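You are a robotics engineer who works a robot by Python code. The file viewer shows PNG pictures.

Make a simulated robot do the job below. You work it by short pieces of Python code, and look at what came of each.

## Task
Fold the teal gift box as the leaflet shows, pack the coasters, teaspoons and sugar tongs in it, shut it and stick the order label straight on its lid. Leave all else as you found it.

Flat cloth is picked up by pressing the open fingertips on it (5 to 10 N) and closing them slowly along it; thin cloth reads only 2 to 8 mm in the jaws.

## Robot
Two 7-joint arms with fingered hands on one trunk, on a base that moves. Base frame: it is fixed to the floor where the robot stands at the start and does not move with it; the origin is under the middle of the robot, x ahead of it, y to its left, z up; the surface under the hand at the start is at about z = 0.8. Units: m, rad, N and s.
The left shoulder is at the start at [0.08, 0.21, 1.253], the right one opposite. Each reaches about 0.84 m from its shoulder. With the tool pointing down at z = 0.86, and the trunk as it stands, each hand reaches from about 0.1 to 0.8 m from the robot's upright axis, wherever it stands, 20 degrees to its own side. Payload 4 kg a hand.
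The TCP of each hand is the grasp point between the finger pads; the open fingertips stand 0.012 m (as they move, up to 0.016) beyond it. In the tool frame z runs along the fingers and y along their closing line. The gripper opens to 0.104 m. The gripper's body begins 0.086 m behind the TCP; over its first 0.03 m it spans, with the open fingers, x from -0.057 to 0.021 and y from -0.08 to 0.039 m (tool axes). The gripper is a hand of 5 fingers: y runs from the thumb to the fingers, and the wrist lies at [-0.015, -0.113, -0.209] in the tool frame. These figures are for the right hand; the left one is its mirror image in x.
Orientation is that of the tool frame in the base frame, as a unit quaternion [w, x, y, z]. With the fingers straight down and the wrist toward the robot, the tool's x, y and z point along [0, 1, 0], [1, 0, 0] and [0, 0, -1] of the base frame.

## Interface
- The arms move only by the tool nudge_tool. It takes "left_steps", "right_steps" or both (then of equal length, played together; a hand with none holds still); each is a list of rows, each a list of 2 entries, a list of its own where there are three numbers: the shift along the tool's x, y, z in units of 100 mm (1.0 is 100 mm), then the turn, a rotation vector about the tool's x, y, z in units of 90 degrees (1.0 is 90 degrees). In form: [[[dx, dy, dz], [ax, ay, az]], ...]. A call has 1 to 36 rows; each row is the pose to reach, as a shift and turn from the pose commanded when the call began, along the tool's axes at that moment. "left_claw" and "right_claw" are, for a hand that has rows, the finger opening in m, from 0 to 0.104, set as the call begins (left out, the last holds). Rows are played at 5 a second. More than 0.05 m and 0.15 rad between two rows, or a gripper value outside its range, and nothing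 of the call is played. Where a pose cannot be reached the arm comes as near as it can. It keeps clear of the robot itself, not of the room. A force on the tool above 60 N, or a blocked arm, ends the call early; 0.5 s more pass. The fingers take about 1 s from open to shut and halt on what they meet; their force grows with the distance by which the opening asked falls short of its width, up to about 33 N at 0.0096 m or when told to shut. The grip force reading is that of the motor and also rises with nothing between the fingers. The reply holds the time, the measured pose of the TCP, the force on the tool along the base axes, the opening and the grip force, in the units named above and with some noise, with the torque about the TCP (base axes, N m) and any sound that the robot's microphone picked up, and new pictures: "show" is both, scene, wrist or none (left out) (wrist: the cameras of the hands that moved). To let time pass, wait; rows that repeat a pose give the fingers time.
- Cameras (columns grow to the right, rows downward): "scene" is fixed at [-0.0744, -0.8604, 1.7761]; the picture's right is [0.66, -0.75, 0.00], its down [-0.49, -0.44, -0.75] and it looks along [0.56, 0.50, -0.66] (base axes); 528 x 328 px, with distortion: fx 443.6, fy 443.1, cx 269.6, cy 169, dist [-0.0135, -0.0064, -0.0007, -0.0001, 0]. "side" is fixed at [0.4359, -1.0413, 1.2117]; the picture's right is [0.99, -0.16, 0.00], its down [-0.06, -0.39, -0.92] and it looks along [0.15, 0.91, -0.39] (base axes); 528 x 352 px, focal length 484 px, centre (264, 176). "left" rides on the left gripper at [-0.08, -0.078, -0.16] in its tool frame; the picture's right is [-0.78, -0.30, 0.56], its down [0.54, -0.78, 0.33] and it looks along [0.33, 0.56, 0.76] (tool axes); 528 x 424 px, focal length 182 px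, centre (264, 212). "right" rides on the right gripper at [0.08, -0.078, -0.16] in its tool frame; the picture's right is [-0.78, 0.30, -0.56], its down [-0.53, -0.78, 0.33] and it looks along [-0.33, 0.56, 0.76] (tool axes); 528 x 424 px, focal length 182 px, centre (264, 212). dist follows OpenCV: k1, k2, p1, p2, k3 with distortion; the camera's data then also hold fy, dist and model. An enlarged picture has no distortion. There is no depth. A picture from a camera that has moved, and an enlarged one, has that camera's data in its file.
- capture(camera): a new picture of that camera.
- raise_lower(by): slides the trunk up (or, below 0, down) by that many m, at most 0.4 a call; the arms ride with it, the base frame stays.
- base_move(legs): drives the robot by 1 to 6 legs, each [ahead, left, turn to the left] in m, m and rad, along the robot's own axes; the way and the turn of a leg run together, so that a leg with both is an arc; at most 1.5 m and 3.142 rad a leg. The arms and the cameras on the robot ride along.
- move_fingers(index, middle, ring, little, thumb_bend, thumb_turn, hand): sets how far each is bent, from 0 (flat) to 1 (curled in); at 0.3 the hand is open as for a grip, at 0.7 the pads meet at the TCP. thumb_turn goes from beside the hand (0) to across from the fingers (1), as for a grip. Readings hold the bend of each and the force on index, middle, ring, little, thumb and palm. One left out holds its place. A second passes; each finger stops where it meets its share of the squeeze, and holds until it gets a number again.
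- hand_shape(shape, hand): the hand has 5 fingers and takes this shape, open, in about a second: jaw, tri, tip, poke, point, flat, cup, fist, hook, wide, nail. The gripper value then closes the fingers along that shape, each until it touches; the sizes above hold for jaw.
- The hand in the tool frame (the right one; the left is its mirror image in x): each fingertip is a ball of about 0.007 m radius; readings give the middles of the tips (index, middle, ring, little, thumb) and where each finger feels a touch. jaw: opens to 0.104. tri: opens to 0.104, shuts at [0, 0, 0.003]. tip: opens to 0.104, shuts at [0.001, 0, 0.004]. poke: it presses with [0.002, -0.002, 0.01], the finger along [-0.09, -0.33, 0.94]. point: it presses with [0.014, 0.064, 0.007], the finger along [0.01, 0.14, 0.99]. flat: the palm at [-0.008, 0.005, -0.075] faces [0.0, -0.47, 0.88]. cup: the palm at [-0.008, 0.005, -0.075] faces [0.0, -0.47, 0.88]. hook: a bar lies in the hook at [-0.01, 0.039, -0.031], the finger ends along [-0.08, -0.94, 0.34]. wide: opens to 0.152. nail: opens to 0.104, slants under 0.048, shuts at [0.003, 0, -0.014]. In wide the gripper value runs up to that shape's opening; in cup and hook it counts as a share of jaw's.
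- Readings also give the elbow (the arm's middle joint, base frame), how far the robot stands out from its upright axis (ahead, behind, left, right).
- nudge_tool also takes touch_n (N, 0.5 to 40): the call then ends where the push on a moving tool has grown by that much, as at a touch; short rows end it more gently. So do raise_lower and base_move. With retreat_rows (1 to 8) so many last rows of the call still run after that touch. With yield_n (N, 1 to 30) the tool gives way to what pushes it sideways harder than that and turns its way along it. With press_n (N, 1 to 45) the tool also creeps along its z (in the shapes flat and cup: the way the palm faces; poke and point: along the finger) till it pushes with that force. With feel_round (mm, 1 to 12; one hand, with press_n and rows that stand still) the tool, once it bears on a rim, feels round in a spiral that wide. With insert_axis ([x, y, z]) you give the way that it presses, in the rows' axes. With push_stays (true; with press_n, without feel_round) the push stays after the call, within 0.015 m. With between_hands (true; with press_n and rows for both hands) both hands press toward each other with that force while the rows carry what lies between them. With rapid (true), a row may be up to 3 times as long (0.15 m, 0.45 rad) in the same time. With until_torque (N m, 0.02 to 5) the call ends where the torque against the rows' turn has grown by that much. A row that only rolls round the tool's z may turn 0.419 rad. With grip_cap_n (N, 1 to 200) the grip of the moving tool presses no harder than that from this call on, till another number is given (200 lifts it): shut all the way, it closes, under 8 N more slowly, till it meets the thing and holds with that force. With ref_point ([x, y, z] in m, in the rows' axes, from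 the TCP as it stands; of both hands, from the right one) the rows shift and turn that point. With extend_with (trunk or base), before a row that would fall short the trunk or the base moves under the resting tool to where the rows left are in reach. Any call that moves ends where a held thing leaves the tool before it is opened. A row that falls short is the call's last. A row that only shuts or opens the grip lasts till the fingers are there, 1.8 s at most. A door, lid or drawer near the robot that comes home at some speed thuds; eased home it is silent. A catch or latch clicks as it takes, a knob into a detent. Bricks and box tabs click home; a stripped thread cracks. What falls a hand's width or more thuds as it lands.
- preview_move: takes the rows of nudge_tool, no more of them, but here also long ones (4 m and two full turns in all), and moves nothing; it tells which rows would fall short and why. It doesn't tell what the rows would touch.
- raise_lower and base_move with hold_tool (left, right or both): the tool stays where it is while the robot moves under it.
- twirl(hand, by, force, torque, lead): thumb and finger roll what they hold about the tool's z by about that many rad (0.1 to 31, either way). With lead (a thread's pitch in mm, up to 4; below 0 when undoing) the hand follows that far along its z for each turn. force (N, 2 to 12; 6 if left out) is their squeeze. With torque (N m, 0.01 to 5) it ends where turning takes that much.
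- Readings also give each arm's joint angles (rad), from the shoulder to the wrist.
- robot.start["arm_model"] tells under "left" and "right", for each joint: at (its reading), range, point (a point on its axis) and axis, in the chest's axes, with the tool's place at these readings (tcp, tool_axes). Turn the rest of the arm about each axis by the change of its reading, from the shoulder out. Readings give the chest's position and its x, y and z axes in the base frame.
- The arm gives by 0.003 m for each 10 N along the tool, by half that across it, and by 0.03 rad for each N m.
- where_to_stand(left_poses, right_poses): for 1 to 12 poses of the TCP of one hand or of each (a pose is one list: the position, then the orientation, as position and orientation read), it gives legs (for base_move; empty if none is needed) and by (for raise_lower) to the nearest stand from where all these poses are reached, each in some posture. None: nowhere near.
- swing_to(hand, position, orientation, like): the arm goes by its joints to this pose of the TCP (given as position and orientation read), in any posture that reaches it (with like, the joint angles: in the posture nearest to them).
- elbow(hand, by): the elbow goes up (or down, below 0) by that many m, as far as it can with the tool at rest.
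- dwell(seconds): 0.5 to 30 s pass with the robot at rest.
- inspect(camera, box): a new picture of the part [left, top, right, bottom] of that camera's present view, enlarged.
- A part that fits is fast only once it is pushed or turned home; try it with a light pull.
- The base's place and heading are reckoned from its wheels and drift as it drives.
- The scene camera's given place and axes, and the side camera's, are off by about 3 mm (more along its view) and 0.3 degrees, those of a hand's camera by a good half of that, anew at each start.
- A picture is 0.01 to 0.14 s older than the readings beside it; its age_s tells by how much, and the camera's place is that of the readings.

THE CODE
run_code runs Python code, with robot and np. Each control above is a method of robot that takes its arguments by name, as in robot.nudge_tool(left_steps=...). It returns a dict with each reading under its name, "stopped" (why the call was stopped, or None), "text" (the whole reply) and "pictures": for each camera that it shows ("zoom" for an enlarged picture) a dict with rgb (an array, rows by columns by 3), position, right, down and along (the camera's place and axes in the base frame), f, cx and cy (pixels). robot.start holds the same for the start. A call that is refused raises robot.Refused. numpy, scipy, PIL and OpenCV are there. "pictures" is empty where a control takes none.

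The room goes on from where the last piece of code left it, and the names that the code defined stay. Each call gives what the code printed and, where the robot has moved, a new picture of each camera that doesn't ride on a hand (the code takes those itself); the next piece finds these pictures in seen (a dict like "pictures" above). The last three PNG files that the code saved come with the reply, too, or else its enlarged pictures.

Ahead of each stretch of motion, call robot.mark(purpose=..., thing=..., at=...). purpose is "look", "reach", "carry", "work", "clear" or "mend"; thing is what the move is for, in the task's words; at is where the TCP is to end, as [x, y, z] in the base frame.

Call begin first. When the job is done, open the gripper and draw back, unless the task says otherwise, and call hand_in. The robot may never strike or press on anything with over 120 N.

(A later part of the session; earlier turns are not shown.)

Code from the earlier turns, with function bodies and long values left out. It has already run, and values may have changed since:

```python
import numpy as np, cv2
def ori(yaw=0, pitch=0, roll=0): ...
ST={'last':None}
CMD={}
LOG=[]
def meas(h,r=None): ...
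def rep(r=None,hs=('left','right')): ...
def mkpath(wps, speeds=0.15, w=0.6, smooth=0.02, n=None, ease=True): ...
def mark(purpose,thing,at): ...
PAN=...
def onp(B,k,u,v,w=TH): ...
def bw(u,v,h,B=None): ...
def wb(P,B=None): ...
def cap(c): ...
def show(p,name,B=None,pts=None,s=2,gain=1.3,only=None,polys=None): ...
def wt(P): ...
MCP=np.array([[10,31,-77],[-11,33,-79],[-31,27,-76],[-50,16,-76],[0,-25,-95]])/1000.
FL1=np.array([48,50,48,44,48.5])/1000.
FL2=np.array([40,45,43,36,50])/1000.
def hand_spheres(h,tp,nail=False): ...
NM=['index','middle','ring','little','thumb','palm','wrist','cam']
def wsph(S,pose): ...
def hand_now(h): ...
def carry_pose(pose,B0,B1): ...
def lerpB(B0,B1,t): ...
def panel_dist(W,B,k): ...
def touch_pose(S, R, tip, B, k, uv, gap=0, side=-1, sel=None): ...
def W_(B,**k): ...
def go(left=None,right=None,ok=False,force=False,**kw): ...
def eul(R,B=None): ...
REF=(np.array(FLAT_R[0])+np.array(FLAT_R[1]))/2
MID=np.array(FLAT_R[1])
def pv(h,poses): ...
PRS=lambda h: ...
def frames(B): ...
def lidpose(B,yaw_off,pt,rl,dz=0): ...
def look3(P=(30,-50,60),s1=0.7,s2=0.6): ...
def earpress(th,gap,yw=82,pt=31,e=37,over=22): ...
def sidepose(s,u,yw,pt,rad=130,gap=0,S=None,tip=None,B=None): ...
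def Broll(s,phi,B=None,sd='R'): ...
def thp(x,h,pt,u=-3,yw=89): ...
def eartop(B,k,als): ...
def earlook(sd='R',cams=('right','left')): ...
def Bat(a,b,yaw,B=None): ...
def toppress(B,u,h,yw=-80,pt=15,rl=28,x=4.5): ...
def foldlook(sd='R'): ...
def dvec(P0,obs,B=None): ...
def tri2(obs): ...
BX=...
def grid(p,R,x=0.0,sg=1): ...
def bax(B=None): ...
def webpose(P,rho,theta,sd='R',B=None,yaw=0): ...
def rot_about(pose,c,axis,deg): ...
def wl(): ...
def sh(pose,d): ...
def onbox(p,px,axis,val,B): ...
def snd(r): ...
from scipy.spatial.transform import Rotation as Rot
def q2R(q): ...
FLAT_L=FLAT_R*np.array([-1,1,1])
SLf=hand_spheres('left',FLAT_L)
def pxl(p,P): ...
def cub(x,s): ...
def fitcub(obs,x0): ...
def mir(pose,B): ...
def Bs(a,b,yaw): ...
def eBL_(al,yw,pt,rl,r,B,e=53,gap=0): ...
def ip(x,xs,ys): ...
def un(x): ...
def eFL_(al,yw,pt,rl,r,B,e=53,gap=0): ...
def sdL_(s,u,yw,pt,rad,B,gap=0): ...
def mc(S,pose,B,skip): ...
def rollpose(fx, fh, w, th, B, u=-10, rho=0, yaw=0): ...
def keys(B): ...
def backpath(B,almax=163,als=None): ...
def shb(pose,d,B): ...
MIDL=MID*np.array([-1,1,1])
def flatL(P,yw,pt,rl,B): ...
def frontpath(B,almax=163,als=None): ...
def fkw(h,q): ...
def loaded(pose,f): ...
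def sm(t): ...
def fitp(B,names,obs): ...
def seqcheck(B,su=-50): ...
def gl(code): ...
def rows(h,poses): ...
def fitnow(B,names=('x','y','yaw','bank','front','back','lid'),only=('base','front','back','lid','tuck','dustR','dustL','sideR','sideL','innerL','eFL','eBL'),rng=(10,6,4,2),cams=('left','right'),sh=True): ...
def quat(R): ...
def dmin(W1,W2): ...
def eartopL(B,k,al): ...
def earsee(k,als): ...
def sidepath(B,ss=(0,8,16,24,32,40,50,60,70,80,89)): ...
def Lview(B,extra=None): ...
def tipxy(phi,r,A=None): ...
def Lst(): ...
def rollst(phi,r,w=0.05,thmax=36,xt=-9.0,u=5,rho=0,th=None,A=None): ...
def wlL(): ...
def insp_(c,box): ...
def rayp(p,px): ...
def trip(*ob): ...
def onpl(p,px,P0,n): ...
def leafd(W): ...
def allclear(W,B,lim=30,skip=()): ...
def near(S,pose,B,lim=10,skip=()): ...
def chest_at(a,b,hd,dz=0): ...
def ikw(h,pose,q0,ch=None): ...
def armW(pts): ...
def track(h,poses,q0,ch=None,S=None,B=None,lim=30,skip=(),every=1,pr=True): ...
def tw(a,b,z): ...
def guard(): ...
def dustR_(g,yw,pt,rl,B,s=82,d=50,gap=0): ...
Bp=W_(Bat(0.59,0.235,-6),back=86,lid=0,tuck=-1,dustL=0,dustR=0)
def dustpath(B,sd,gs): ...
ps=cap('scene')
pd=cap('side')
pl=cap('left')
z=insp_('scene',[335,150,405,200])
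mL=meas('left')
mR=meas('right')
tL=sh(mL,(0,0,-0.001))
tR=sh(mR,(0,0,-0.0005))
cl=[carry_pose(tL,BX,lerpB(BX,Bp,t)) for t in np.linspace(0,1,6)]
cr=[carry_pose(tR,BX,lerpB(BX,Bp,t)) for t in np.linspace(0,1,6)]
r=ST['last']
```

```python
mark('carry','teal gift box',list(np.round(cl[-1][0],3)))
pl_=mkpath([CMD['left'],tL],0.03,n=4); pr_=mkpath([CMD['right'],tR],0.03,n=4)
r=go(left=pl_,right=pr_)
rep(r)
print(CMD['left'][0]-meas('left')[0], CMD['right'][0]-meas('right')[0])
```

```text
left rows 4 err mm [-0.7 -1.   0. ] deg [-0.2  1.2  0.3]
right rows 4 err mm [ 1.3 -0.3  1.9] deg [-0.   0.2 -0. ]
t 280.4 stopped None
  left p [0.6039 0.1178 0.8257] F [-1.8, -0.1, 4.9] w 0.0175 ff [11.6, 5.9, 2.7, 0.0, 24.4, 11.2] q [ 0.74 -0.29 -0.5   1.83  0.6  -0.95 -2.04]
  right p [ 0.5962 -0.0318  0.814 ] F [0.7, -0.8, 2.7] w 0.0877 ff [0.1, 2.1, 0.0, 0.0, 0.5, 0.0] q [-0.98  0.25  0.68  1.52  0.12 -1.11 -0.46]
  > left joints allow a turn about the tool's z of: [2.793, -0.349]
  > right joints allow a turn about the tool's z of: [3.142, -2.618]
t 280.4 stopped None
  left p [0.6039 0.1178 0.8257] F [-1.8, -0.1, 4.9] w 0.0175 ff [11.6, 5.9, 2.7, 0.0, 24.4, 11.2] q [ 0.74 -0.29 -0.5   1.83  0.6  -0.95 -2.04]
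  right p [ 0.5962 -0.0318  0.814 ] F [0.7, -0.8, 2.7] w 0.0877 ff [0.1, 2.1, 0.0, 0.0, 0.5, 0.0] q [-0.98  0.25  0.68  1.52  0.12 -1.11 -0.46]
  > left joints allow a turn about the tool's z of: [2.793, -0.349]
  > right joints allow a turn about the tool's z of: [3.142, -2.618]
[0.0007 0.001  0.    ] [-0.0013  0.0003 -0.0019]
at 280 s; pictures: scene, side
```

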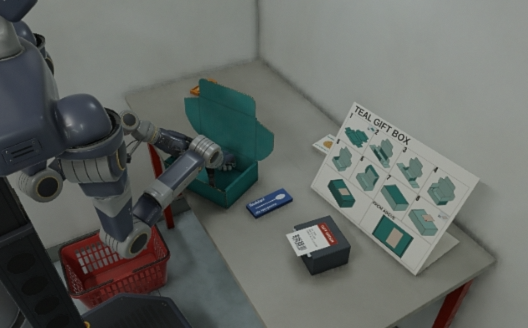

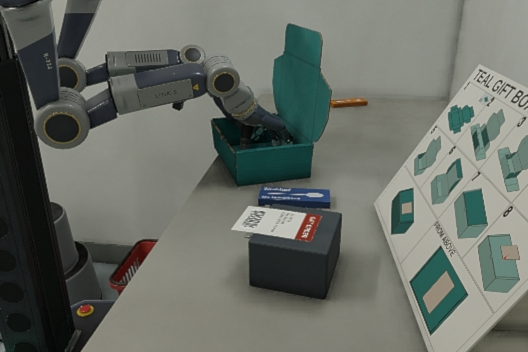

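```python
N=10
ts=[0.5-0.5*np.cos(np.pi*(i+1)/N) for i in range(N)]
cl=[carry_pose(CMD['left'],BX,lerpB(BX,Bp,t)) for t in ts]
cr=[carry_pose(CMD['right'],BX,lerpB(BX,Bp,t)) for t in ts]
r=go(left=cl,right=cr)
BX0=dict(BX)
BX=W_(BX,org=Bp['org'].copy(),yaw=Bp['yaw'])
ps=cap('scene'); show(ps,'a_scene.png',BX)
pd=cap('side'); show(pd,'a_side.png',BX)
pl=cap('left'); show(pl,'a_left.png',BX)
```

```text
left rows 10 err mm [ 0.6 -1.1  0.2] deg [0.5 1.3 0.2]
right rows 10 err mm [-0.4 -1.1  1.9] deg [-0. -0.  0.]
t 282.8 stopped None
  left p [0.6762 0.1614 0.8259] F [-1.8, -0.6, 3.7] w 0.0175 ff [11.7, 6.0, 3.0, 0.1, 24.1, 10.1] q [ 0.74  0.11 -0.43  1.54  0.88 -1.2  -2.23]
  right p [0.6308 0.0175 0.814 ] F [-0.2, -0.3, 1.8] w 0.0876 ff [0.0, 2.2, 0.0, 0.1, 0.7, 0.1] q [-1.05  0.41  0.64  1.34 -0.22 -1.01 -0.06]
  > left joints allow a turn about the tool's z of: [3.665, -2.793]
  > right joints allow a turn about the tool's z of: [1.92, -1.92]
at 283 s; pictures: scene, side, a_scene.png, a_side.png, a_left.png
```

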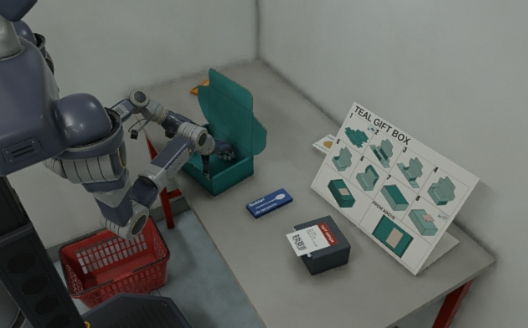

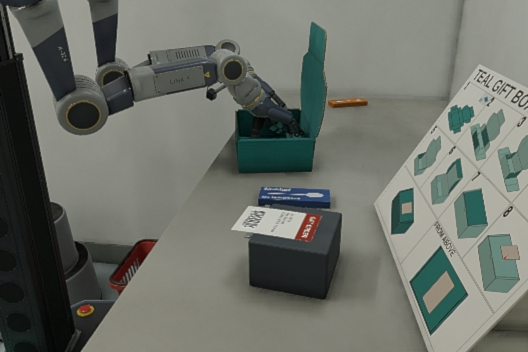

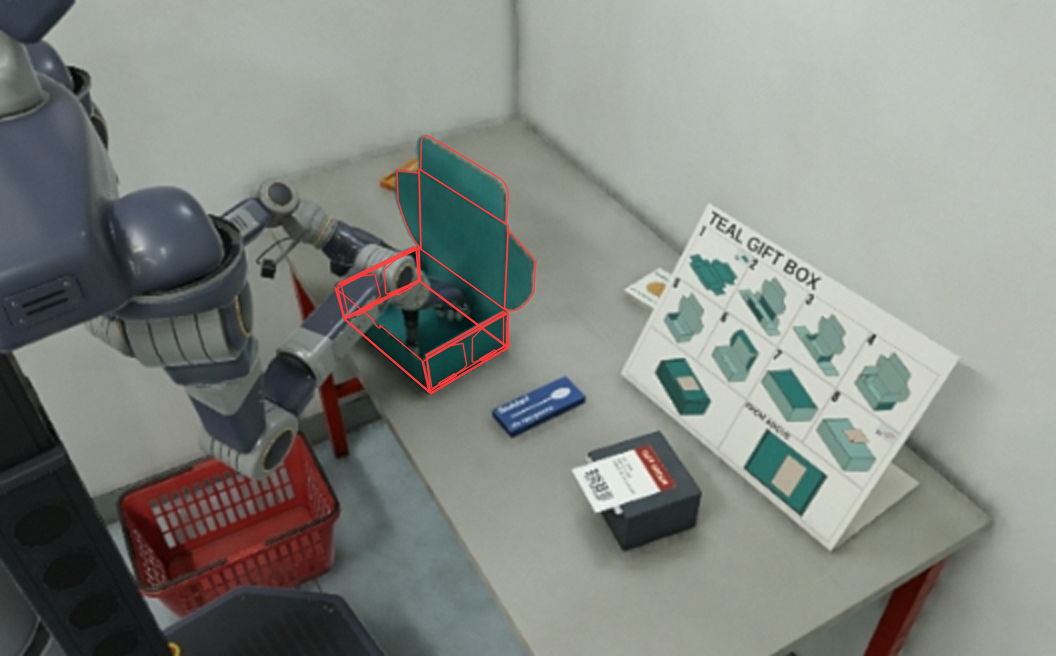

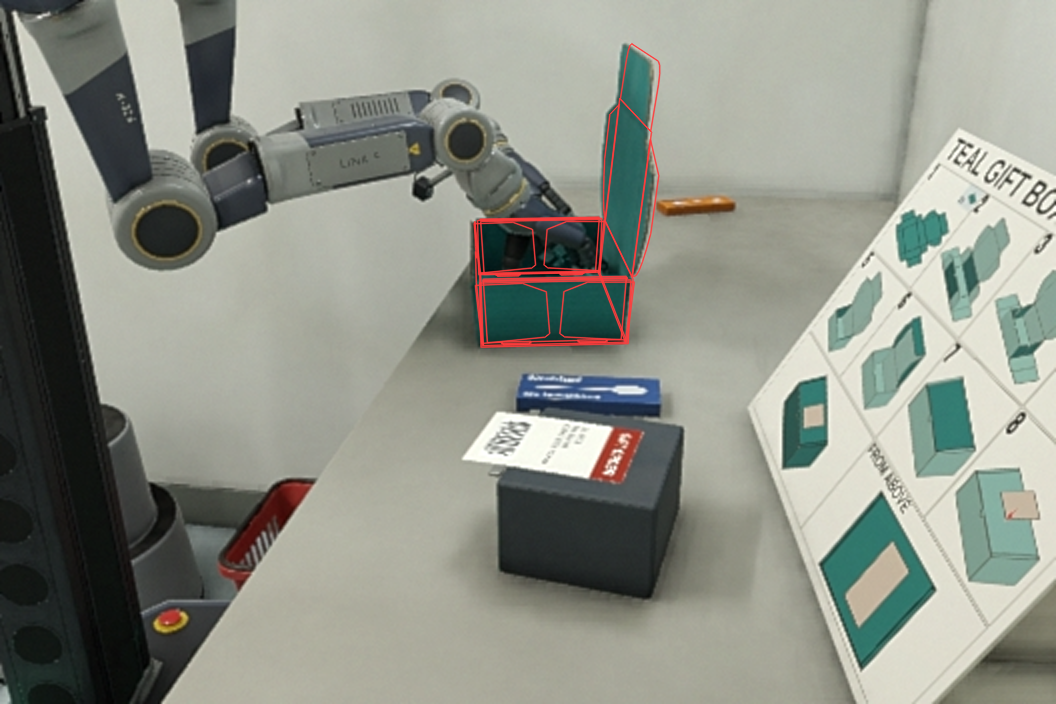

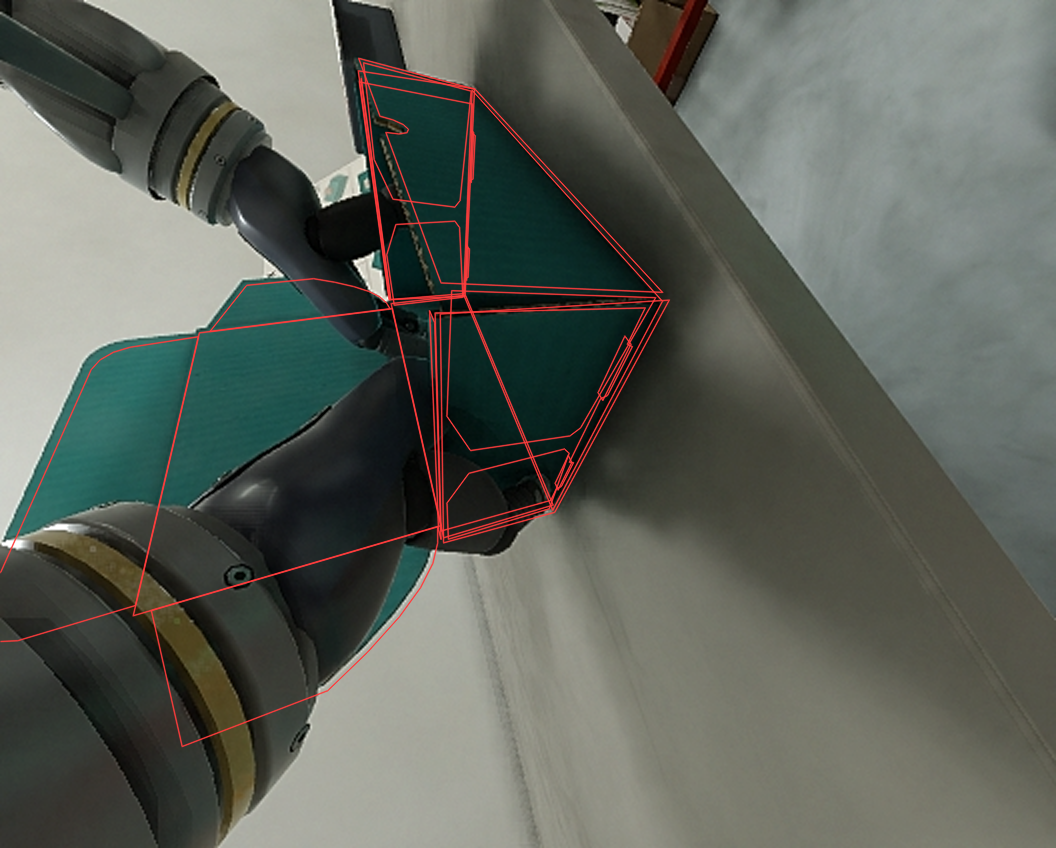

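```python
print(len(LOG)); 
for l in LOG[-8:]: print(str(l)[:300])
mark('work','teal gift box (hold its floor down)',list(np.round(meas('right')[0],3)))
r=go(right=[CMD['right']]*4,press_n=25,push_stays=True)
print(CMD['right'][0]-meas('right')[0])
Bf=fitnow(BX)
print(Bf)
```

```text
122
{'stopped': None, 'text': "time: 269.3\nleft_position: [0.5834, 0.0947, 0.8562]\nleft_orientation: [0.181, 0.982, 0.061, 0.013]\nleft_ft_force: [0.5, -0.5, 3.3]\nleft_moment: [-0.09, -0.03, 0.0]\nleft_grip_width: 0.0504\nleft_grip_force: 0.1\nleft_shape: wide\nleft_bend: [0.51, 0.51, 0.51, 0.51, 0.5
{'stopped': None, 'text': "time: 270.9\nleft_position: [0.586, 0.0939, 0.8325]\nleft_orientation: [0.07, 0.996, 0.062, 0.005]\nleft_ft_force: [0.5, -1.5, 1.6]\nleft_moment: [-0.09, -0.01, -0.02]\nleft_grip_width: 0.0497\nleft_grip_force: 0.0\nleft_shape: wide\nleft_bend: [0.5, 0.5, 0.51, 0.51, 0.5, 
{'stopped': None, 'text': "time: 273.9\nleft_position: [0.6005, 0.1105, 0.8267]\nleft_orientation: [-0.01, 0.944, 0.063, 0.325]\nleft_ft_force: [-0.6, -2.1, 0.9]\nleft_moment: [-0.08, 0.0, 0.02]\nleft_grip_width: 0.0499\nleft_grip_force: 0.0\nleft_shape: wide\nleft_bend: [0.51, 0.51, 0.51, 0.51, 0.5
{'stopped': None, 'text': "time: 276.2\nleft_position: [0.602, 0.1113, 0.8273]\nleft_orientation: [0.017, 0.942, 0.07, 0.327]\nleft_ft_force: [-0.1, -1.5, -0.6]\nleft_moment: [0.06, 0.01, -0.06]\nleft_grip_width: 0.0303\nleft_grip_force: 17.2\nleft_shape: wide\nleft_bend: [0.5, 0.52, 0.56, 0.64, 0.6
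{'stopped': None, 'text': 'time: 276.7\nleft_position: [0.6023, 0.1155, 0.8257]\nleft_orientation: [0.014, 0.941, 0.074, 0.329]\nleft_ft_force: [0.9, 6.7, -0.8]\nleft_mean force: [0.76, 3.31, 0.05]\nleft_moment: [-0.03, -0.02, -0.05]\nleft_grip_width: 0.0256\nleft_grip_force: 32.8\nleft_shape: wide\
{'stopped': None, 'text': "time: 279.2\nleft_position: [0.6046, 0.1188, 0.8267]\nleft_orientation: [-0.043, 0.922, 0.053, 0.382]\nleft_ft_force: [1.4, -5.3, 45.0]\nleft_moment: [-0.28, 4.05, 1.02]\nleft_grip_width: 0.0168\nleft_grip_force: 33.0\nleft_shape: wide\nleft_bend: [0.63, 0.62, 0.62, 0.61, 
{'stopped': None, 'text': "time: 280.4\nleft_position: [0.6039, 0.1178, 0.8257]\nleft_orientation: [-0.043, 0.926, 0.056, 0.372]\nleft_ft_force: [-1.8, -0.1, 4.9]\nleft_moment: [0.1, 0.72, 0.16]\nleft_grip_width: 0.0175\nleft_grip_force: 33.0\nleft_shape: wide\nleft_bend: [0.62, 0.61, 0.62, 0.61, 0.
{'stopped': None, 'text': "time: 282.8\nleft_position: [0.6762, 0.1614, 0.8259]\nleft_orientation: [-0.002, 0.926, -0.055, 0.374]\nleft_ft_force: [-1.8, -0.6, 3.7]\nleft_moment: [0.29, 0.65, 0.11]\nleft_grip_width: 0.0175\nleft_grip_force: 32.9\nleft_shape: wide\nleft_bend: [0.62, 0.61, 0.62, 0.61, 
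right rows 4 err mm [2.6 0.1 1.2] deg [ 0.  -0.5 -0.2]
t 283.8 stopped None
  right p [0.6338 0.0187 0.8133] F [0.6, -1.4, 25.4] w 0.0861 ff [0.0, 9.4, 0.0, 0.0, 16.0, 0.0] q [-1.05  0.42  0.64  1.32 -0.22 -0.99 -0.05]
  > right joints allow a turn about the tool's z of: [1.92, -1.92]
[-0.0021  -0.00015 -0.01455]
refine {'x': 633.9, 'y': 37.5, 'yaw': -6.3, 'bank': 0.0, 'front': 85.0, 'back': 87.8, 'lid': -1.8} n 1038 med 0.34
[0.5899 0.2352 0.7996]
{'org': array([0.63392774, 0.037504  , 0.7996    ]), 'yaw': -6.345656305999232, 'front': 84.98349309261617, 'eFL': 90, 'eFR': 90, 'tilt': 0, 'tu': 0, 'back': 87.75888842837377, 'lid': -1.7917061081452135, 'tuck': -2, 'dustR': 0, 'eBR': 90, 'sideR': 90, 'sideL': 90, 'bank': 2.0845102341633094e-06, 'stripR': 85, 'innerR': 95, 'eBL': 90, 'stripL': 88, 'innerL': 92, 'dustL': 0}
at 284 s; pictures: scene, side, a.png, b.png
```

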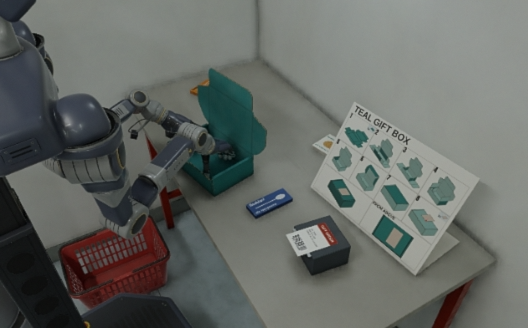

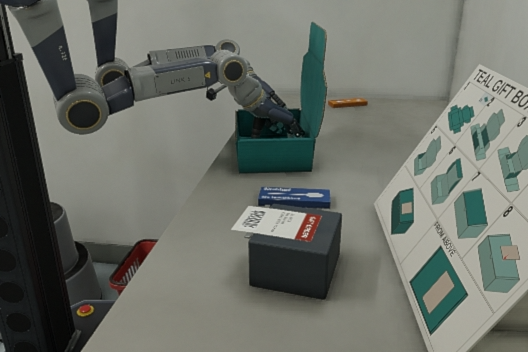

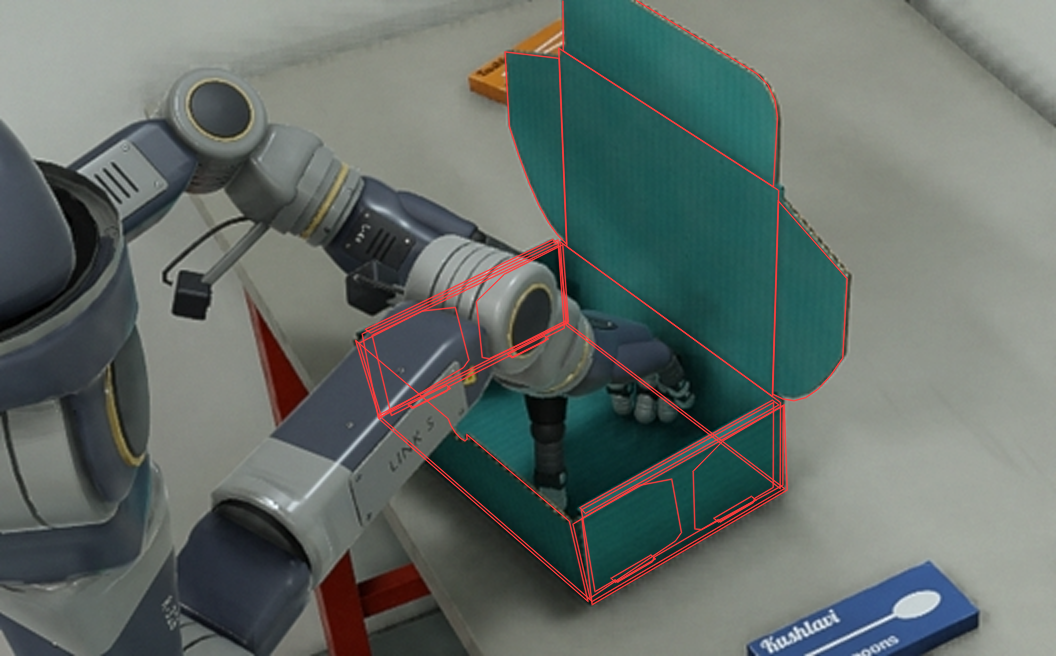

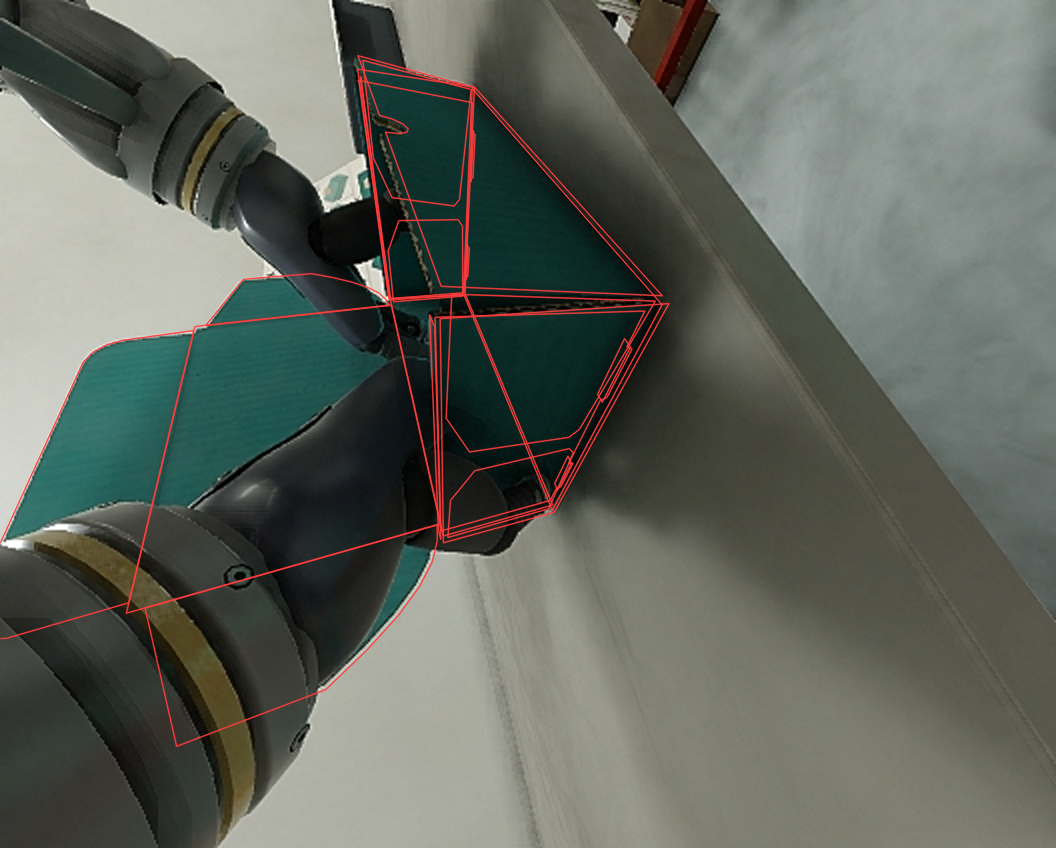

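```python
BX=Bf
print(PAN.keys())
print('dustR',np.round(np.array(PAN['dustR']),1).tolist() if not isinstance(PAN['dustR'],(tuple,dict)) else PAN['dustR'])
print('tuck',PAN['tuck']); print('lid',PAN['lid']); print('front',PAN['front'])
print(NM, len(NM)); print(REF, MID, MIDL)
print(np.round(SLf*1000,1))
gs=[0,15,30,45,60,75,90,105,120,135,150,163,175]
dp=dustpath(BX,'L',gs)
for g,p_ in zip(gs,dp):
    print(g,np.round(wb(p_[0],BX),0),np.round(eul(p_[1],BX),0),near(SLf,p_,W_(BX,dustL=g),lim=12))
```

```text
dict_keys(['base', 'front', 'back', 'lid', 'tuck', 'dustL', 'eBL', 'eFL', 'sideL', 'stripL', 'innerL', 'dustR', 'eBR', 'eFR', 'sideR', 'stripR', 'innerR'])
dustR ('lid', (0, -112), (-1, 0), [(299.5, -112), (277, -176), (219, -176), (200, -166), (183, -155), (170, -144), (161, -133), (156, -122), (154, -112)])
tuck ('lid', (307, 0), (0, -1), [(307, 107), (354, 107), (364, 104), (371, 97), (374, 87), (374, -87), (371, -97), (364, -104), (354, -107), (307, -107)])
lid ('back', (152, 0), (0, -1), [(152, 112), (307, 112), (307, -112), (152, -112)])
front ('base', (-79.3, 0), (0, 1), [(-79.3, 120), (-152, 120), (np.float64(-152.0), np.float64(10.5)), (np.float64(-146.75), np.float64(9.093266739736606)), (np.float64(-142.9067332602634), np.float64(5.250000000000001)), (np.float64(-141.5), np.float64(6.429395695523604e-16)), (np.float64(-142.9067332602634), np.float64(-5.249999999999997)), (np.float64(-146.75), np.float64(-9.093266739736604)), (np.float64(-152.0), np.float64(-10.5)), (-152, -120), (-79.3, -120)])
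['index', 'middle', 'ring', 'little', 'thumb', 'palm', 'wrist', 'cam', 'arm'] 9
[ 0.00025  0.0998  -0.02005] [-0.0108  0.1059 -0.0188] [ 0.0108  0.1059 -0.0188]
[[ -10.    31.   -77.     9.     0. ]
 [ -10.1   35.8  -74.7    8.9    0. ]
 [ -10.2   40.6  -72.4    8.8    0. ]
 [ -10.2   45.4  -70.1    8.7    0. ]
 [ -10.3   50.2  -67.8    8.6    0. ]
 [ -10.4   55.   -65.5    8.4    0. ]
 [ -10.5   59.9  -63.2    8.3    0. ]
 [ -10.6   64.7  -60.9    8.2    0. ]
 [ -10.6   69.5  -58.6    8.1    0. ]
 [ -10.7   74.3  -56.3    8.     0. ]
 [ -10.7   74.3  -56.3    8.     0. ]
 [ -10.8   76.7  -51.9    7.9    0. ]
 [ -10.9   79.1  -47.5    7.8    0. ]
 [ -10.9   81.6  -43.2    7.6    0. ]
 [ -11.    84.   -38.8    7.5    0. ]
 [ -11.1   86.4  -34.4    7.4    0. ]
 [ -11.2   88.8  -30.     7.2    0. ]
 [ -11.2   91.3  -25.7    7.1    0. ]
 [ -11.3   93.7  -21.3    7.     0. ]
 [  11.    33.   -79.     9.  1000. ]
 [  11.    37.1  -76.2    8.9 1000. ]
 [  11.    41.3  -73.4    8.8 1000. ]
 [  11.    45.4  -70.6    8.7 1000. ]
 [  11.    49.5  -67.8    8.6 1000. ]
 [  10.9   53.7  -64.9    8.5 1000. ]
 [  10.9   57.8  -62.1    8.4 1000. ]
 [  10.9   61.9  -59.3    8.3 1000. ]
 [  10.9   66.1  -56.5    8.2 1000. ]
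 [  10.9   70.2  -53.7    8.1 1000. ]
 [  10.9   74.3  -50.9    8.  1000. ]
 [  10.9   74.3  -50.9    8.  1000. ]
 [  10.9   77.9  -47.3    7.9 1000. ]
 [  10.9   81.4  -43.8    7.8 1000. ]
 [  10.9   84.9  -40.2    7.7 1000. ]
 [  10.9   88.4  -36.6    7.6 1000. ]
 [  10.8   91.9  -33.1    7.4 1000. ]
 [  10.8   95.4  -29.5    7.3 1000. ]
 [  10.8   98.9  -25.9    7.2 1000. ]
 [  10.8  102.4  -22.4    7.1 1000. ]
 [  10.8  105.9  -18.8    7.  1000. ]
 [  31.    27.   -76.     9.  2000. ]
 [  31.1   31.9  -74.     8.9 2000. ]
 [  31.2   36.9  -72.     8.8 2000. ]
 [  31.4   41.8  -69.9    8.7 2000. ]
 [  31.5   46.7  -67.9    8.6 2000. ]
 [  31.6   51.7  -65.9    8.4 2000. ]
 [  31.7   56.6  -63.9    8.3 2000. ]
 [  31.9   61.5  -61.8    8.2 2000. ]
 [  32.    66.5  -59.8    8.1 2000. ]
 [  32.1   71.4  -57.8    8.  2000. ]
 [  32.1   71.4  -57.8    8.  2000. ]
 [  32.2   74.7  -53.5    7.9 2000. ]
 [  32.4   77.9  -49.3    7.8 2000. ]
 [  32.5   81.2  -45.     7.6 2000. ]
 [  32.6   84.5  -40.7    7.5 2000. ]
 [  32.7   87.8  -36.5    7.4 2000. ]
 [  32.9   91.   -32.2    7.2 2000. ]
 [  33.    94.3  -28.     7.1 2000. ]
 [  33.1   97.6  -23.7    7.  2000. ]
 [  50.    16.   -76.     9.  3000. ]
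 [  50.3   21.4  -74.9    8.9 3000. ]
 [  50.7   26.8  -73.8    8.7 3000. ]
 [  51.    32.1  -72.7    8.6 3000. ]
 [  51.4   37.5  -71.6    8.5 3000. ]
 [  51.7   42.9  -70.5    8.4 3000. ]
 [  52.1   48.3  -69.4    8.2 3000. ]
 [  52.4   53.6  -68.3    8.1 3000. ]
 [  52.7   59.   -67.2    8.  3000. ]
 [  52.7   59.   -67.2    8.  3000. ]
 [  53.1   61.5  -62.7    7.9 3000. ]
 [  53.4   64.   -58.2    7.7 3000. ]
 [  53.7   66.5  -53.7    7.6 3000. ]
 [  54.    69.   -49.3    7.4 3000. ]
 [  54.3   71.5  -44.8    7.3 3000. ]
 [  54.6   74.   -40.3    7.1 3000. ]
 [  54.9   76.5  -35.8    7.  3000. ]
 [  -0.   -25.   -95.    16.  4000. ]
 [  -2.   -21.   -92.7   15.5 4000. ]
 [  -3.9  -16.9  -90.3   15.  4000. ]
 [  -5.9  -12.9  -88.    14.5 4000. ]
 [  -7.9   -8.9  -85.6   14.  4000. ]
 [  -9.8   -4.8  -83.3   13.5 4000. ]
 [ -11.8   -0.8  -81.    13.  4000. ]
 [ -13.8    3.2  -78.6   12.5 4000. ]
 [ -15.7    7.3  -76.3   12.  4000. ]
 [ -17.7   11.3  -74.    11.5 4000. ]
 [ -19.6   15.3  -71.6   11.  4000. ]
 [ -19.6   15.3  -71.6    9.  4000. ]
 [ -21.7   19.5  -69.2    8.8 4000. ]
 [ -23.7   23.6  -66.8    8.6 4000. ]
 [ -25.7   27.8  -64.4    8.4 4000. ]
 [ -27.7   32.   -62.     8.2 4000. ]
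 [ -29.8   36.1  -59.6    8.  4000. ]
 [ -31.8   40.3  -57.1    7.8 4000. ]
 [ -33.8   44.4  -54.7    7.6 4000. ]
 [ -35.8   48.6  -52.3    7.4 4000. ]
 [ -37.9   52.7  -49.9    7.2 4000. ]
 [ -39.9   56.9  -47.5    7.  4000. ]
 [ -10.    25.   -81.    12.  5000. ]
 [  -8.6   13.8  -86.2   13.7 5000. ]
 [  -7.2    2.7  -91.3   15.3 5000. ]
 [  -5.8   -8.5  -96.5   17.  5000. ]
 [  -4.3  -19.7 -101.7   18.7 5000. ]
 [  -2.9  -30.8 -106.8   20.3 5000. ]
 [  -1.5  -42.  -112.    22.  5000. ]
 [  11.    27.   -83.    12.  5000. ]
 [  10.8   15.5  -87.8   13.7 5000. ]
 [  10.7    4.   -92.7   15.3 5000. ]
 [  10.5   -7.5  -97.5   17.  5000. ]
 [  10.4  -19.  -102.3   18.7 5000. ]
 [  10.2  -30.5 -107.2   20.3 5000. ]
 [  10.   -42.  -112.    22.  5000. ]
 [  31.    21.   -80.    12.  5000. ]
 [  29.3   10.5  -85.3   13.7 5000. ]
 [  27.7    0.   -90.7   15.3 5000. ]
 [  26.   -10.5  -96.    17.  5000. ]
 [  24.4  -21.  -101.3   18.7 5000. ]
 [  22.7  -31.5 -106.7   20.3 5000. ]
 [  21.   -42.  -112.    22.  5000. ]
 [  50.    10.   -80.    12.  5000. ]
 [  46.9    1.3  -85.3   13.7 5000. ]
 [  43.8   -7.3  -90.7   15.3 5000. ]
 [  40.8  -16.   -96.    17.  5000. ]
 [  37.7  -24.7 -101.3   18.7 5000. ]
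 [  34.6  -33.3 -106.7   20.3 5000. ]
 [  31.5  -42.  -112.    22.  5000. ]
 [  15.   -60.  -140.    34.  6000. ]
 [  15.   -70.  -153.    40.  6000. ]
 [  15.   -80.  -166.    46.  6000. ]
 [  15.   -80.  -166.    46.  6000. ]
 [  15.   -96.5 -187.5   54.  6000. ]
 [  15.  -113.  -209.    62.  6000. ]
 [ -80.   -80.  -165.    22.  7000. ]
 [ -84.   -88.  -175.    22.  7000. ]
 [ -70.   -88.  -175.    12.  7000. ]
 [ -45.   -88.  -175.    12.  7000. ]
 [ -20.   -88.  -175.    12.  7000. ]]
0 [ 84. 240. 102.] [-68.  18.   0.] dustL:0(index)
15 [ 65. 244. 103.] [-68.  18.   0.] dustL:0(index)
30 [ 48. 242. 103.] [-68.  19.   0.] dustL:0(index)
45 [ 35. 236. 104.] [-68.  19.   0.] dustL:0(index)
60 [ 24. 227. 104.] [-68.  19.   0.] dustL:0(index)
75 [ 12. 213. 104.] [-66.  20.   0.] dustL:0(index)
90 [  5. 199. 104.] [-63.  20.   0.] dustL:0(middle)
105 [ -0. 188. 104.] [-61.  19.   0.] dustL:0(middle)
120 [ -5. 176. 105.] [-57.  19.   0.] dustL:0(middle)
135 [ -9. 162. 105.] [-53.  18.   0.] dustL:0(middle) lid:11(ring)
150 [ -9. 148. 105.] [-49.  17.   0.] dustL:0(middle) lid:8(ring)
163 [ -9. 137. 105.] [-45.  17.   0.] dustL:0(ring) lid:5(ring)
175 [ -9. 127. 105.] [-42.  16.   0.] dustL:0(ring) lid:2(ring)
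at 284 s; pictures: none, as the robot has not moved
```

```python
def dustpath2(B,sd,gs,ss=(62,62,62),ds=(46,45,45,47),pts_=(18,20,16)):
    out=[]
    for g in gs:
        p_=dustR_(g,np.interp(g,(0,60,110,175),(68,68,60,42)),np.interp(g,(0,90,175),pts_),0,B,s=np.interp(g,(0,90,175),ss),d=np.interp(g,(0,60,110,175),ds))
        out.append(p_ if sd=='R' else mir(p_,B))
    return out
dp=dustpath2(BX,'L',gs)
Wr=hand_now('right')
print(type(Wr), np.array(Wr).shape if not isinstance(Wr,tuple) else [np.shape(x) for x in Wr])
qRn=np.array(ST['last']['right_joint angles']); 
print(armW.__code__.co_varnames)
def contact(S,pose,B,k):
    W=wsph(S,pose)
    Rp,t=frames(B)[k]
    Lc=(W[:,:3]-t)@Rp
    return Lc
for g,p_ in zip(gs,dp):
    B=W_(BX,dustL=g)
    print(g,np.round(wb(p_[0],BX),0),np.round(eul(p_[1],BX),0),near(SLf,p_,B,lim=25), 'hand-hand',dmin(wsph(SLf,p_),Wr))
qLn=np.array(LOG[-2]['left_joint angles'])
out=track('left',dp,qLn,S=SLf,B=BX,skip=('dustL',),lim=30)
```

```text
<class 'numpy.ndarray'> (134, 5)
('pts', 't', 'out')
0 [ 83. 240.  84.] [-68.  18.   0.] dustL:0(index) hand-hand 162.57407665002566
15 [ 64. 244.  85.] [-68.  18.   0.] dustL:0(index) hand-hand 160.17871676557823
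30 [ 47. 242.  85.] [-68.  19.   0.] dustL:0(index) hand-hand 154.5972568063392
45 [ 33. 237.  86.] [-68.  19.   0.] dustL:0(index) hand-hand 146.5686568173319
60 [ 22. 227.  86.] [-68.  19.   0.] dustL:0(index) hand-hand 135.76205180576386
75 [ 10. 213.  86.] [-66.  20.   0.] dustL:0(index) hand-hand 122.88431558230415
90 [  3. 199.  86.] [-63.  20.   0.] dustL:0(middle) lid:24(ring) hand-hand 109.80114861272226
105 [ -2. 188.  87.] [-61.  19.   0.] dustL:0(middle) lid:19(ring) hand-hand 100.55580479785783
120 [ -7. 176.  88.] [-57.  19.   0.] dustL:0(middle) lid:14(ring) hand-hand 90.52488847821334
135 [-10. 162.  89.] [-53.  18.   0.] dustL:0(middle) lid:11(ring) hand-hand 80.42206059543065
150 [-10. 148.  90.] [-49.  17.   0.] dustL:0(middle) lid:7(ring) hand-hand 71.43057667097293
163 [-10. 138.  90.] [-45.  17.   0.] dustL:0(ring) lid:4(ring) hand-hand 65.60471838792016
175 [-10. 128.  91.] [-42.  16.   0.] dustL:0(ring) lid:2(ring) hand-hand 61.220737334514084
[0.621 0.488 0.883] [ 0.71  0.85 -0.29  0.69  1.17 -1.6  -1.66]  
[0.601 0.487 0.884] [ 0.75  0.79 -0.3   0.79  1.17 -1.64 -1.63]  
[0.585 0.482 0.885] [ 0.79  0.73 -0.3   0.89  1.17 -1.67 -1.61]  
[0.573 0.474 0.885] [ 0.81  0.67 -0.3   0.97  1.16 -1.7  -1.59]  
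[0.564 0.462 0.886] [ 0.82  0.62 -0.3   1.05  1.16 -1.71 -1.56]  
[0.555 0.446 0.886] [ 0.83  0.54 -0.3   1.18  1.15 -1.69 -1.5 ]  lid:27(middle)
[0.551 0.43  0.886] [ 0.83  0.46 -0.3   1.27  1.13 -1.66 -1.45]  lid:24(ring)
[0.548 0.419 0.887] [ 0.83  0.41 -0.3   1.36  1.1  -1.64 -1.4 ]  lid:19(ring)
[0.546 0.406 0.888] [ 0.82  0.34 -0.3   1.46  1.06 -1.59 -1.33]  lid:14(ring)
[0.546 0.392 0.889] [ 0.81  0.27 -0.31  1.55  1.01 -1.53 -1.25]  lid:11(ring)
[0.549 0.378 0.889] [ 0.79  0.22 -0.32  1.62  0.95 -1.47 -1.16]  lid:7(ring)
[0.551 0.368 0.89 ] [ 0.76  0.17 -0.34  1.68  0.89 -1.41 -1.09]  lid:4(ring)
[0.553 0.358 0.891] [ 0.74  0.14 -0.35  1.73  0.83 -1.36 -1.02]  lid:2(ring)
at 284 s; pictures: none, as the robot has not moved
```

```python
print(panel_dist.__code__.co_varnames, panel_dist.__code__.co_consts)
def plocal(P,B,k):
    Rp,t=frames(B)[k]
    return (np.atleast_2d(P)-t)@Rp
print(plocal(onp(BX,'dustL',230,160,0),BX,'dustL'))
dp0=dustpath(BX,'L',gs)
for name,dd in (('old',dp0),('new',dp)):
  for g,p_ in zip(gs,dd):
    B=W_(BX,dustL=g)
    W=wsph(SLf,p_)
    o=panel_dist(W,B,'dustL')
    d=np.array(o[0] if isinstance(o,tuple) else o)
    i=np.argmin(d); th=np.where(W[:,4]==4)[0] if (W[:,4]==4).any() else np.where(np.abs(W[:,4]-4)<1e-6)[0]
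    print(name,g,i,NM[int(W[i,4])],np.round(plocal(W[i,:3],B,'dustL')*1000,0),'thumb',np.round(d[th].min()*1000,0))
```

```text
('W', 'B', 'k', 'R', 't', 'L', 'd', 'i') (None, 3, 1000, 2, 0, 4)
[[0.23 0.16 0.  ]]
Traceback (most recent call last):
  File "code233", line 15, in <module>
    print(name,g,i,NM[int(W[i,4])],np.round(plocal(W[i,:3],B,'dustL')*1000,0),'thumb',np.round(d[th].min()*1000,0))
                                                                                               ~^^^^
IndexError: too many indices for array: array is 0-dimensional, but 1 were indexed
at 284 s; pictures: none, as the robot has not moved
```

```python
print(panel_dist(wsph(SLf,dp[0]),BX,'dustL'))
def pd_all(W,B,k):
    return np.array([panel_dist(W[i:i+1],B,k)[0] for i in range(len(W))])
for name,dd in (('old',dp0),('new',dp)):
  for g,p_ in zip(gs,dd):
    B=W_(BX,dustL=g)
    W=wsph(SLf,p_)
    d=pd_all(W,B,'dustL')
    i=np.argmin(d); th=W[:,4]==4
    print(name,g,i,NM[int(W[i,4])],np.round(plocal(W[i,:3],B,'dustL')[0]*1000-[152,112,0],0),'thumb',np.round(d[th].min(),0))
```

```text
(np.float64(0.06657065218670066), 0, array([232.26444074, 180.11582778,  -6.64520417]))
old 0 12 index [98. 68. -7.] thumb 21.0
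old 15 14 index [92. 65. -7.] thumb 27.0
old 30 18 index [78. 53. -7.] thumb 31.0
old 45 18 index [78. 54. -7.] thumb 35.0
old 60 18 index [78. 56. -7.] thumb 38.0
old 75 18 index [78. 56. -7.] thumb 41.0
old 90 39 middle [82. 31. -7.] thumb 44.0
old 105 39 middle [81. 32. -7.] thumb 51.0
old 120 39 middle [80. 33. -7.] thumb 58.0
old 135 39 middle [79. 36. -7.] thumb 64.0
old 150 39 middle [79. 38. -7.] thumb 70.0
old 163 58 ring [81. 16. -7.] thumb 76.0
old 175 58 ring [80. 20. -7.] thumb 81.0
new 0 12 index [80. 68. -7.] thumb 21.0
new 15 14 index [74. 65. -7.] thumb 27.0
new 30 18 index [60. 53. -7.] thumb 32.0
new 45 18 index [60. 55. -7.] thumb 36.0
new 60 18 index [60. 57. -7.] thumb 39.0
new 75 18 index [60. 57. -7.] thumb 42.0
new 90 39 middle [64. 32. -7.] thumb 45.0
new 105 39 middle [64. 33. -7.] thumb 52.0
new 120 39 middle [64. 34. -7.] thumb 58.0
new 135 39 middle [64. 36. -7.] thumb 64.0
new 150 39 middle [63. 38. -7.] thumb 70.0
new 163 58 ring [66. 16. -7.] thumb 76.0
new 175 58 ring [66. 19. -7.] thumb 81.0
at 284 s; pictures: none, as the robot has not moved
```

```python
for l in LOG:
    if l.get('left_shape')=='flat':
        print('flat',l['left_bend'],l['left_fingertips'] if False else '');break
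print(np.round(FLAT_L,4), np.round(MCP,4) if not isinstance(MCP,dict) else MCP, FL1, FL2)
tpI=np.array(FLAT_L).copy()
tpI[1]=(0.011,-0.005,-0.045); tpI[2]=(0.028,-0.007,-0.045); tpI[3]=(0.043,-0.008,-0.05)
SLi=hand_spheres('left',tpI)
tpIR=tpI*np.array([-1,1,1]); SRi=hand_spheres('right',tpIR)
print(np.round(SLi[SLi[:,4]==1][::4]*1000))
IDXR=tpIR[0].copy(); IDXL=tpI[0].copy()
def idxpose(B,g,yw,pt,rl,s,d,gap=0):
    R=ori(B['yaw']+yw,pt,rl)
    Bg=W_(B,dustR=g)
    Rp,t=frames(Bg)['dustR']
    P=onp(Bg,'dustR',152+s,-112-d,-7-gap)
    pose=(P-R@IDXR,R)
    # back off along the flap's normal until nothing cuts into it
    n=Rp[:,2]
    for i in range(40):
        dd=panel_dist(wsph(SRi,pose),Bg,'dustR')[0]
        if dd>gap-0.1: break
        pose=(pose[0]-n*0.001*max(0.2,(gap-dd)*0.9),R)
    return pose
def dustpath3(B,sd,gs,YW=((0,60,110,175),(68,66,56,40)),PT=(20,22,22),SS=(68,68,68),DS=(48,50,50,51)):
    out=[]
    for g in gs:
        p_=idxpose(B,g,np.interp(g,*YW),np.interp(g,(0,90,175),PT),0,np.interp(g,(0,90,175),SS),np.interp(g,(0,60,110,175),DS))
        out.append(p_ if sd=='R' else mir(p_,B))
    return out
dp=dustpath3(BX,'L',gs)
for g,p_ in zip(gs,dp):
    B=W_(BX,dustL=g); W=wsph(SLi,p_); d=pd_all(W,B,'dustL'); i=np.argmin(d)
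    print(g,np.round(wb(p_[0],BX),0),np.round(eul(p_[1],BX),0),NM[int(W[i,4])],np.round(plocal(W[i,:3],B,'dustL')[0]*1000-[152,112,0],0),'others',np.round(d[W[:,4]>0].min()),near(SLi,p_,B,lim=30,skip=('dustL',)),'hh',round(dmin(W,Wr)))
out=track('left',dp,qLn,S=SLi,B=BX,skip=('dustL',),lim=20)
```

```text
flat [0.02, 0.04, 0.04, 0.07, 0.33, 0.15] 
[[-0.0113  0.0937 -0.0213]
 [ 0.0108  0.1059 -0.0188]
 [ 0.0331  0.0976 -0.0237]
 [ 0.0549  0.0765 -0.0358]
 [-0.0399  0.0569 -0.0475]] [[ 0.01   0.031 -0.077]
 [-0.011  0.033 -0.079]
 [-0.031  0.027 -0.076]
 [-0.05   0.016 -0.076]
 [ 0.    -0.025 -0.095]] [0.048  0.05   0.048  0.044  0.0485] [0.04  0.045 0.043 0.036 0.05 ]
[[  11.   33.  -79.    9. 1000.]
 [  11.   35.  -59.    9. 1000.]
 [  11.   36.  -39.    8. 1000.]
 [  11.   32.  -31.    8. 1000.]
 [  11.   11.  -39.    7. 1000.]]
0 [ 84. 239.  89.] [-68.  20.   0.] index [84. 66. -7.] others 22.0  hh 166
15 [ 65. 240.  89.] [-68.  20.   0.] index [81. 64. -7.] others 26.0  hh 161
30 [ 49. 237.  90.] [-67.  21.   0.] index [68. 49. -7.] others 28.0  hh 154
45 [ 36. 231.  90.] [-66.  21.   0.] index [68. 50. -7.] others 30.0  hh 146
60 [ 26. 221.  91.] [-66.  21.   0.] index [68. 50. -7.] others 33.0  hh 136
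75 [ 15. 209.  91.] [-63.  22.   0.] index [68. 50. -7.] others 35.0  hh 124
90 [  7. 194.  90.] [-60.  22.   0.] index [68. 50. -7.] others 38.0  hh 112
105 [  3. 179.  90.] [-57.  22.   0.] index [68. 50. -7.] others 42.0  hh 100
120 [  2. 164.  90.] [-54.  22.   0.] index [68. 50. -7.] others 45.0  hh 89
135 [  3. 150.  90.] [-50.  22.   0.] index [68. 50. -7.] others 48.0  hh 80
150 [  8. 137.  89.] [-46.  22.   0.] index [68. 51. -7.] others 44.0 lid:24(index) hh 75
163 [ 14. 128.  88.] [-43.  22.   0.] index [68. 51. -7.] others 35.0 lid:14(index) hh 74
175 [ 21. 121.  88.] [-40.  22.   0.] index [68. 51. -7.] others 27.0 lid:4(index) hh 70
[0.622 0.486 0.888] [ 0.71  0.85 -0.29  0.68  1.2  -1.61 -1.67]  
[0.603 0.484 0.889] [ 0.75  0.78 -0.29  0.8   1.2  -1.64 -1.63]  
[0.588 0.477 0.89 ] [ 0.79  0.71 -0.29  0.91  1.19 -1.67 -1.6 ]  
[0.577 0.468 0.89 ] [ 0.8   0.66 -0.29  0.99  1.19 -1.68 -1.57]  
[0.569 0.457 0.89 ] [ 0.82  0.6  -0.29  1.08  1.18 -1.68 -1.54]  
[0.561 0.442 0.89 ] [ 0.83  0.51 -0.28  1.2   1.17 -1.66 -1.48]  
[0.557 0.427 0.89 ] [ 0.83  0.43 -0.28  1.31  1.15 -1.62 -1.42]  
[0.556 0.411 0.89 ] [ 0.82  0.36 -0.28  1.4   1.12 -1.58 -1.37]  
[0.557 0.396 0.89 ] [ 0.81  0.3  -0.29  1.48  1.09 -1.51 -1.31]  
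[0.562 0.382 0.889] [ 0.78  0.24 -0.3   1.54  1.05 -1.44 -1.24]  
[0.569 0.371 0.889] [ 0.75  0.2  -0.31  1.59  1.01 -1.36 -1.18]  
[0.577 0.363 0.888] [ 0.73  0.17 -0.32  1.62  0.96 -1.28 -1.12]  lid:14(index)
[0.585 0.358 0.887] [ 0.7   0.16 -0.34  1.63  0.93 -1.21 -1.07]  lid:4(index)
at 284 s; pictures: none, as the robot has not moved
```

```python
l=LOG[-8+0]
for l in LOG[::-1]:
    if l.get('left_shape')=='wide' and abs(l['left_grip_width']-0.05)<0.001:
        print(l['time'],l['left_fingertips']); 
        Rm_=Rot.from_quat(np.roll(l['left_orientation'],-1)).as_matrix()
        tp50=(np.array(l['left_fingertips'])-np.array(l['left_position']))@Rm_ if np.array(l['left_fingertips'])[0][2]>0.3 else np.array(l['left_fingertips'])
        break
print(np.round(tp50,4))
S50w=hand_spheres('left',tp50)
P0=CMD['left']; print(np.round(wb(P0[0],BX)),np.round(eul(P0[1],BX)))
print(near(S50w,P0,BX,lim=20))
```

```text
273.9 [[-0.0047, 0.0319, 0.0043], [0.0109, 0.0322, 0.0035], [0.0279, 0.0335, -0.0001], [0.0428, 0.0352, -0.0117], [0.0005, -0.0335, 0.0027]]
[[-0.0047  0.0319  0.0043]
 [ 0.0109  0.0322  0.0035]
 [ 0.0279  0.0335 -0.0001]
 [ 0.0428  0.0352 -0.0117]
 [ 0.0005 -0.0335  0.0027]]
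[ 28. 129.  26.] [-90.  -2.  45.]
stripL:-8(palm) innerL:-7(palm) sideL:-5(palm) eFL:-4(palm) base:9(index) table:12(index) eBL:15(index)
at 284 s; pictures: none, as the robot has not moved
```

```python
def PB(P,y,p=0,r=0,B=None):
    B=B or BX
    return (bw(*P,B),ori(B['yaw']+y,p,r))
x=PB((28,129,26),-90,-2,45); print(np.round(x[0]-P0[0],4), np.round(eul(x[1],BX)))
E_=shb(dp[0],(8,20,0),BX)
wps=[P0,PB((22,127,42),-90,-2,44),PB((5,127,92),-90,2,32),PB((2,165,118),-83,9,18),PB((38,247,104),-73,16,5),E_]
pth=mkpath(wps,[0.08,0.14,0.2,0.22,0.18],w=0.7)
print(len(pth))
out=track('left',pth,qLn,S=S50w,B=BX,lim=22)
print([round(dmin(wsph(S50w,p_),Wr)) for p_ in pth])
print(near(SLi,E_,BX,lim=30))
print(pv('left',pth+[shb(dp[0],(5,0,0),BX)]+dp))
```

```text
[ 0.0004  0.0001 -0.0001] [-90.  -2.  45.]
12
[0.59  0.367 0.827] [ 0.75  0.11 -0.43  1.52  0.9  -1.19 -2.27]  stripL:-6(palm) innerL:-6(palm) sideL:-3(palm) eFL:-2(palm) base:11(index) table:13(index) eBL:15(index)
[0.586 0.365 0.837] [ 0.75  0.11 -0.43  1.55  0.89 -1.23 -2.22]  stripL:4(palm) innerL:5(palm) sideL:7(palm) eFL:8(palm) eBL:16(index) base:20(index)
[0.58  0.363 0.856] [ 0.75  0.15 -0.43  1.6   0.87 -1.32 -2.1 ]  innerL:13(index) eBL:16(index) stripL:17(ring) sideL:19(index)
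[0.573 0.363 0.878] [ 0.74  0.21 -0.43  1.64  0.88 -1.45 -1.95]  innerL:12(index) stripL:14(index) eBL:18(index) sideL:18(index)
[0.566 0.37  0.896] [ 0.74  0.29 -0.41  1.63  0.92 -1.55 -1.82]  stripL:14(index) innerL:14(index) sideL:18(index)
[0.562 0.386 0.908] [ 0.75  0.38 -0.38  1.57  0.97 -1.64 -1.7 ]  
[0.562 0.412 0.913] [ 0.77  0.47 -0.34  1.45  1.03 -1.7  -1.63]  
[0.568 0.446 0.909] [ 0.78  0.58 -0.31  1.26  1.08 -1.73 -1.62]  dustL:15(little)
[0.581 0.478 0.903] [ 0.78  0.7  -0.28  1.03  1.12 -1.72 -1.64]  
[0.605 0.497 0.895] [ 0.74  0.82 -0.26  0.77  1.15 -1.67 -1.68]  
[0.622 0.506 0.889] [ 0.71  0.91 -0.24  0.58  1.17 -1.63 -1.73]  
[0.626 0.508 0.888] [ 0.7   0.93 -0.24  0.53  1.17 -1.62 -1.74]  
[50, 51, 52, 58, 74, 97, 125, 158, 188, 204, 211, 213]
dustL:16(index)
['every row is in reach']
at 284 s; pictures: scene, side
```

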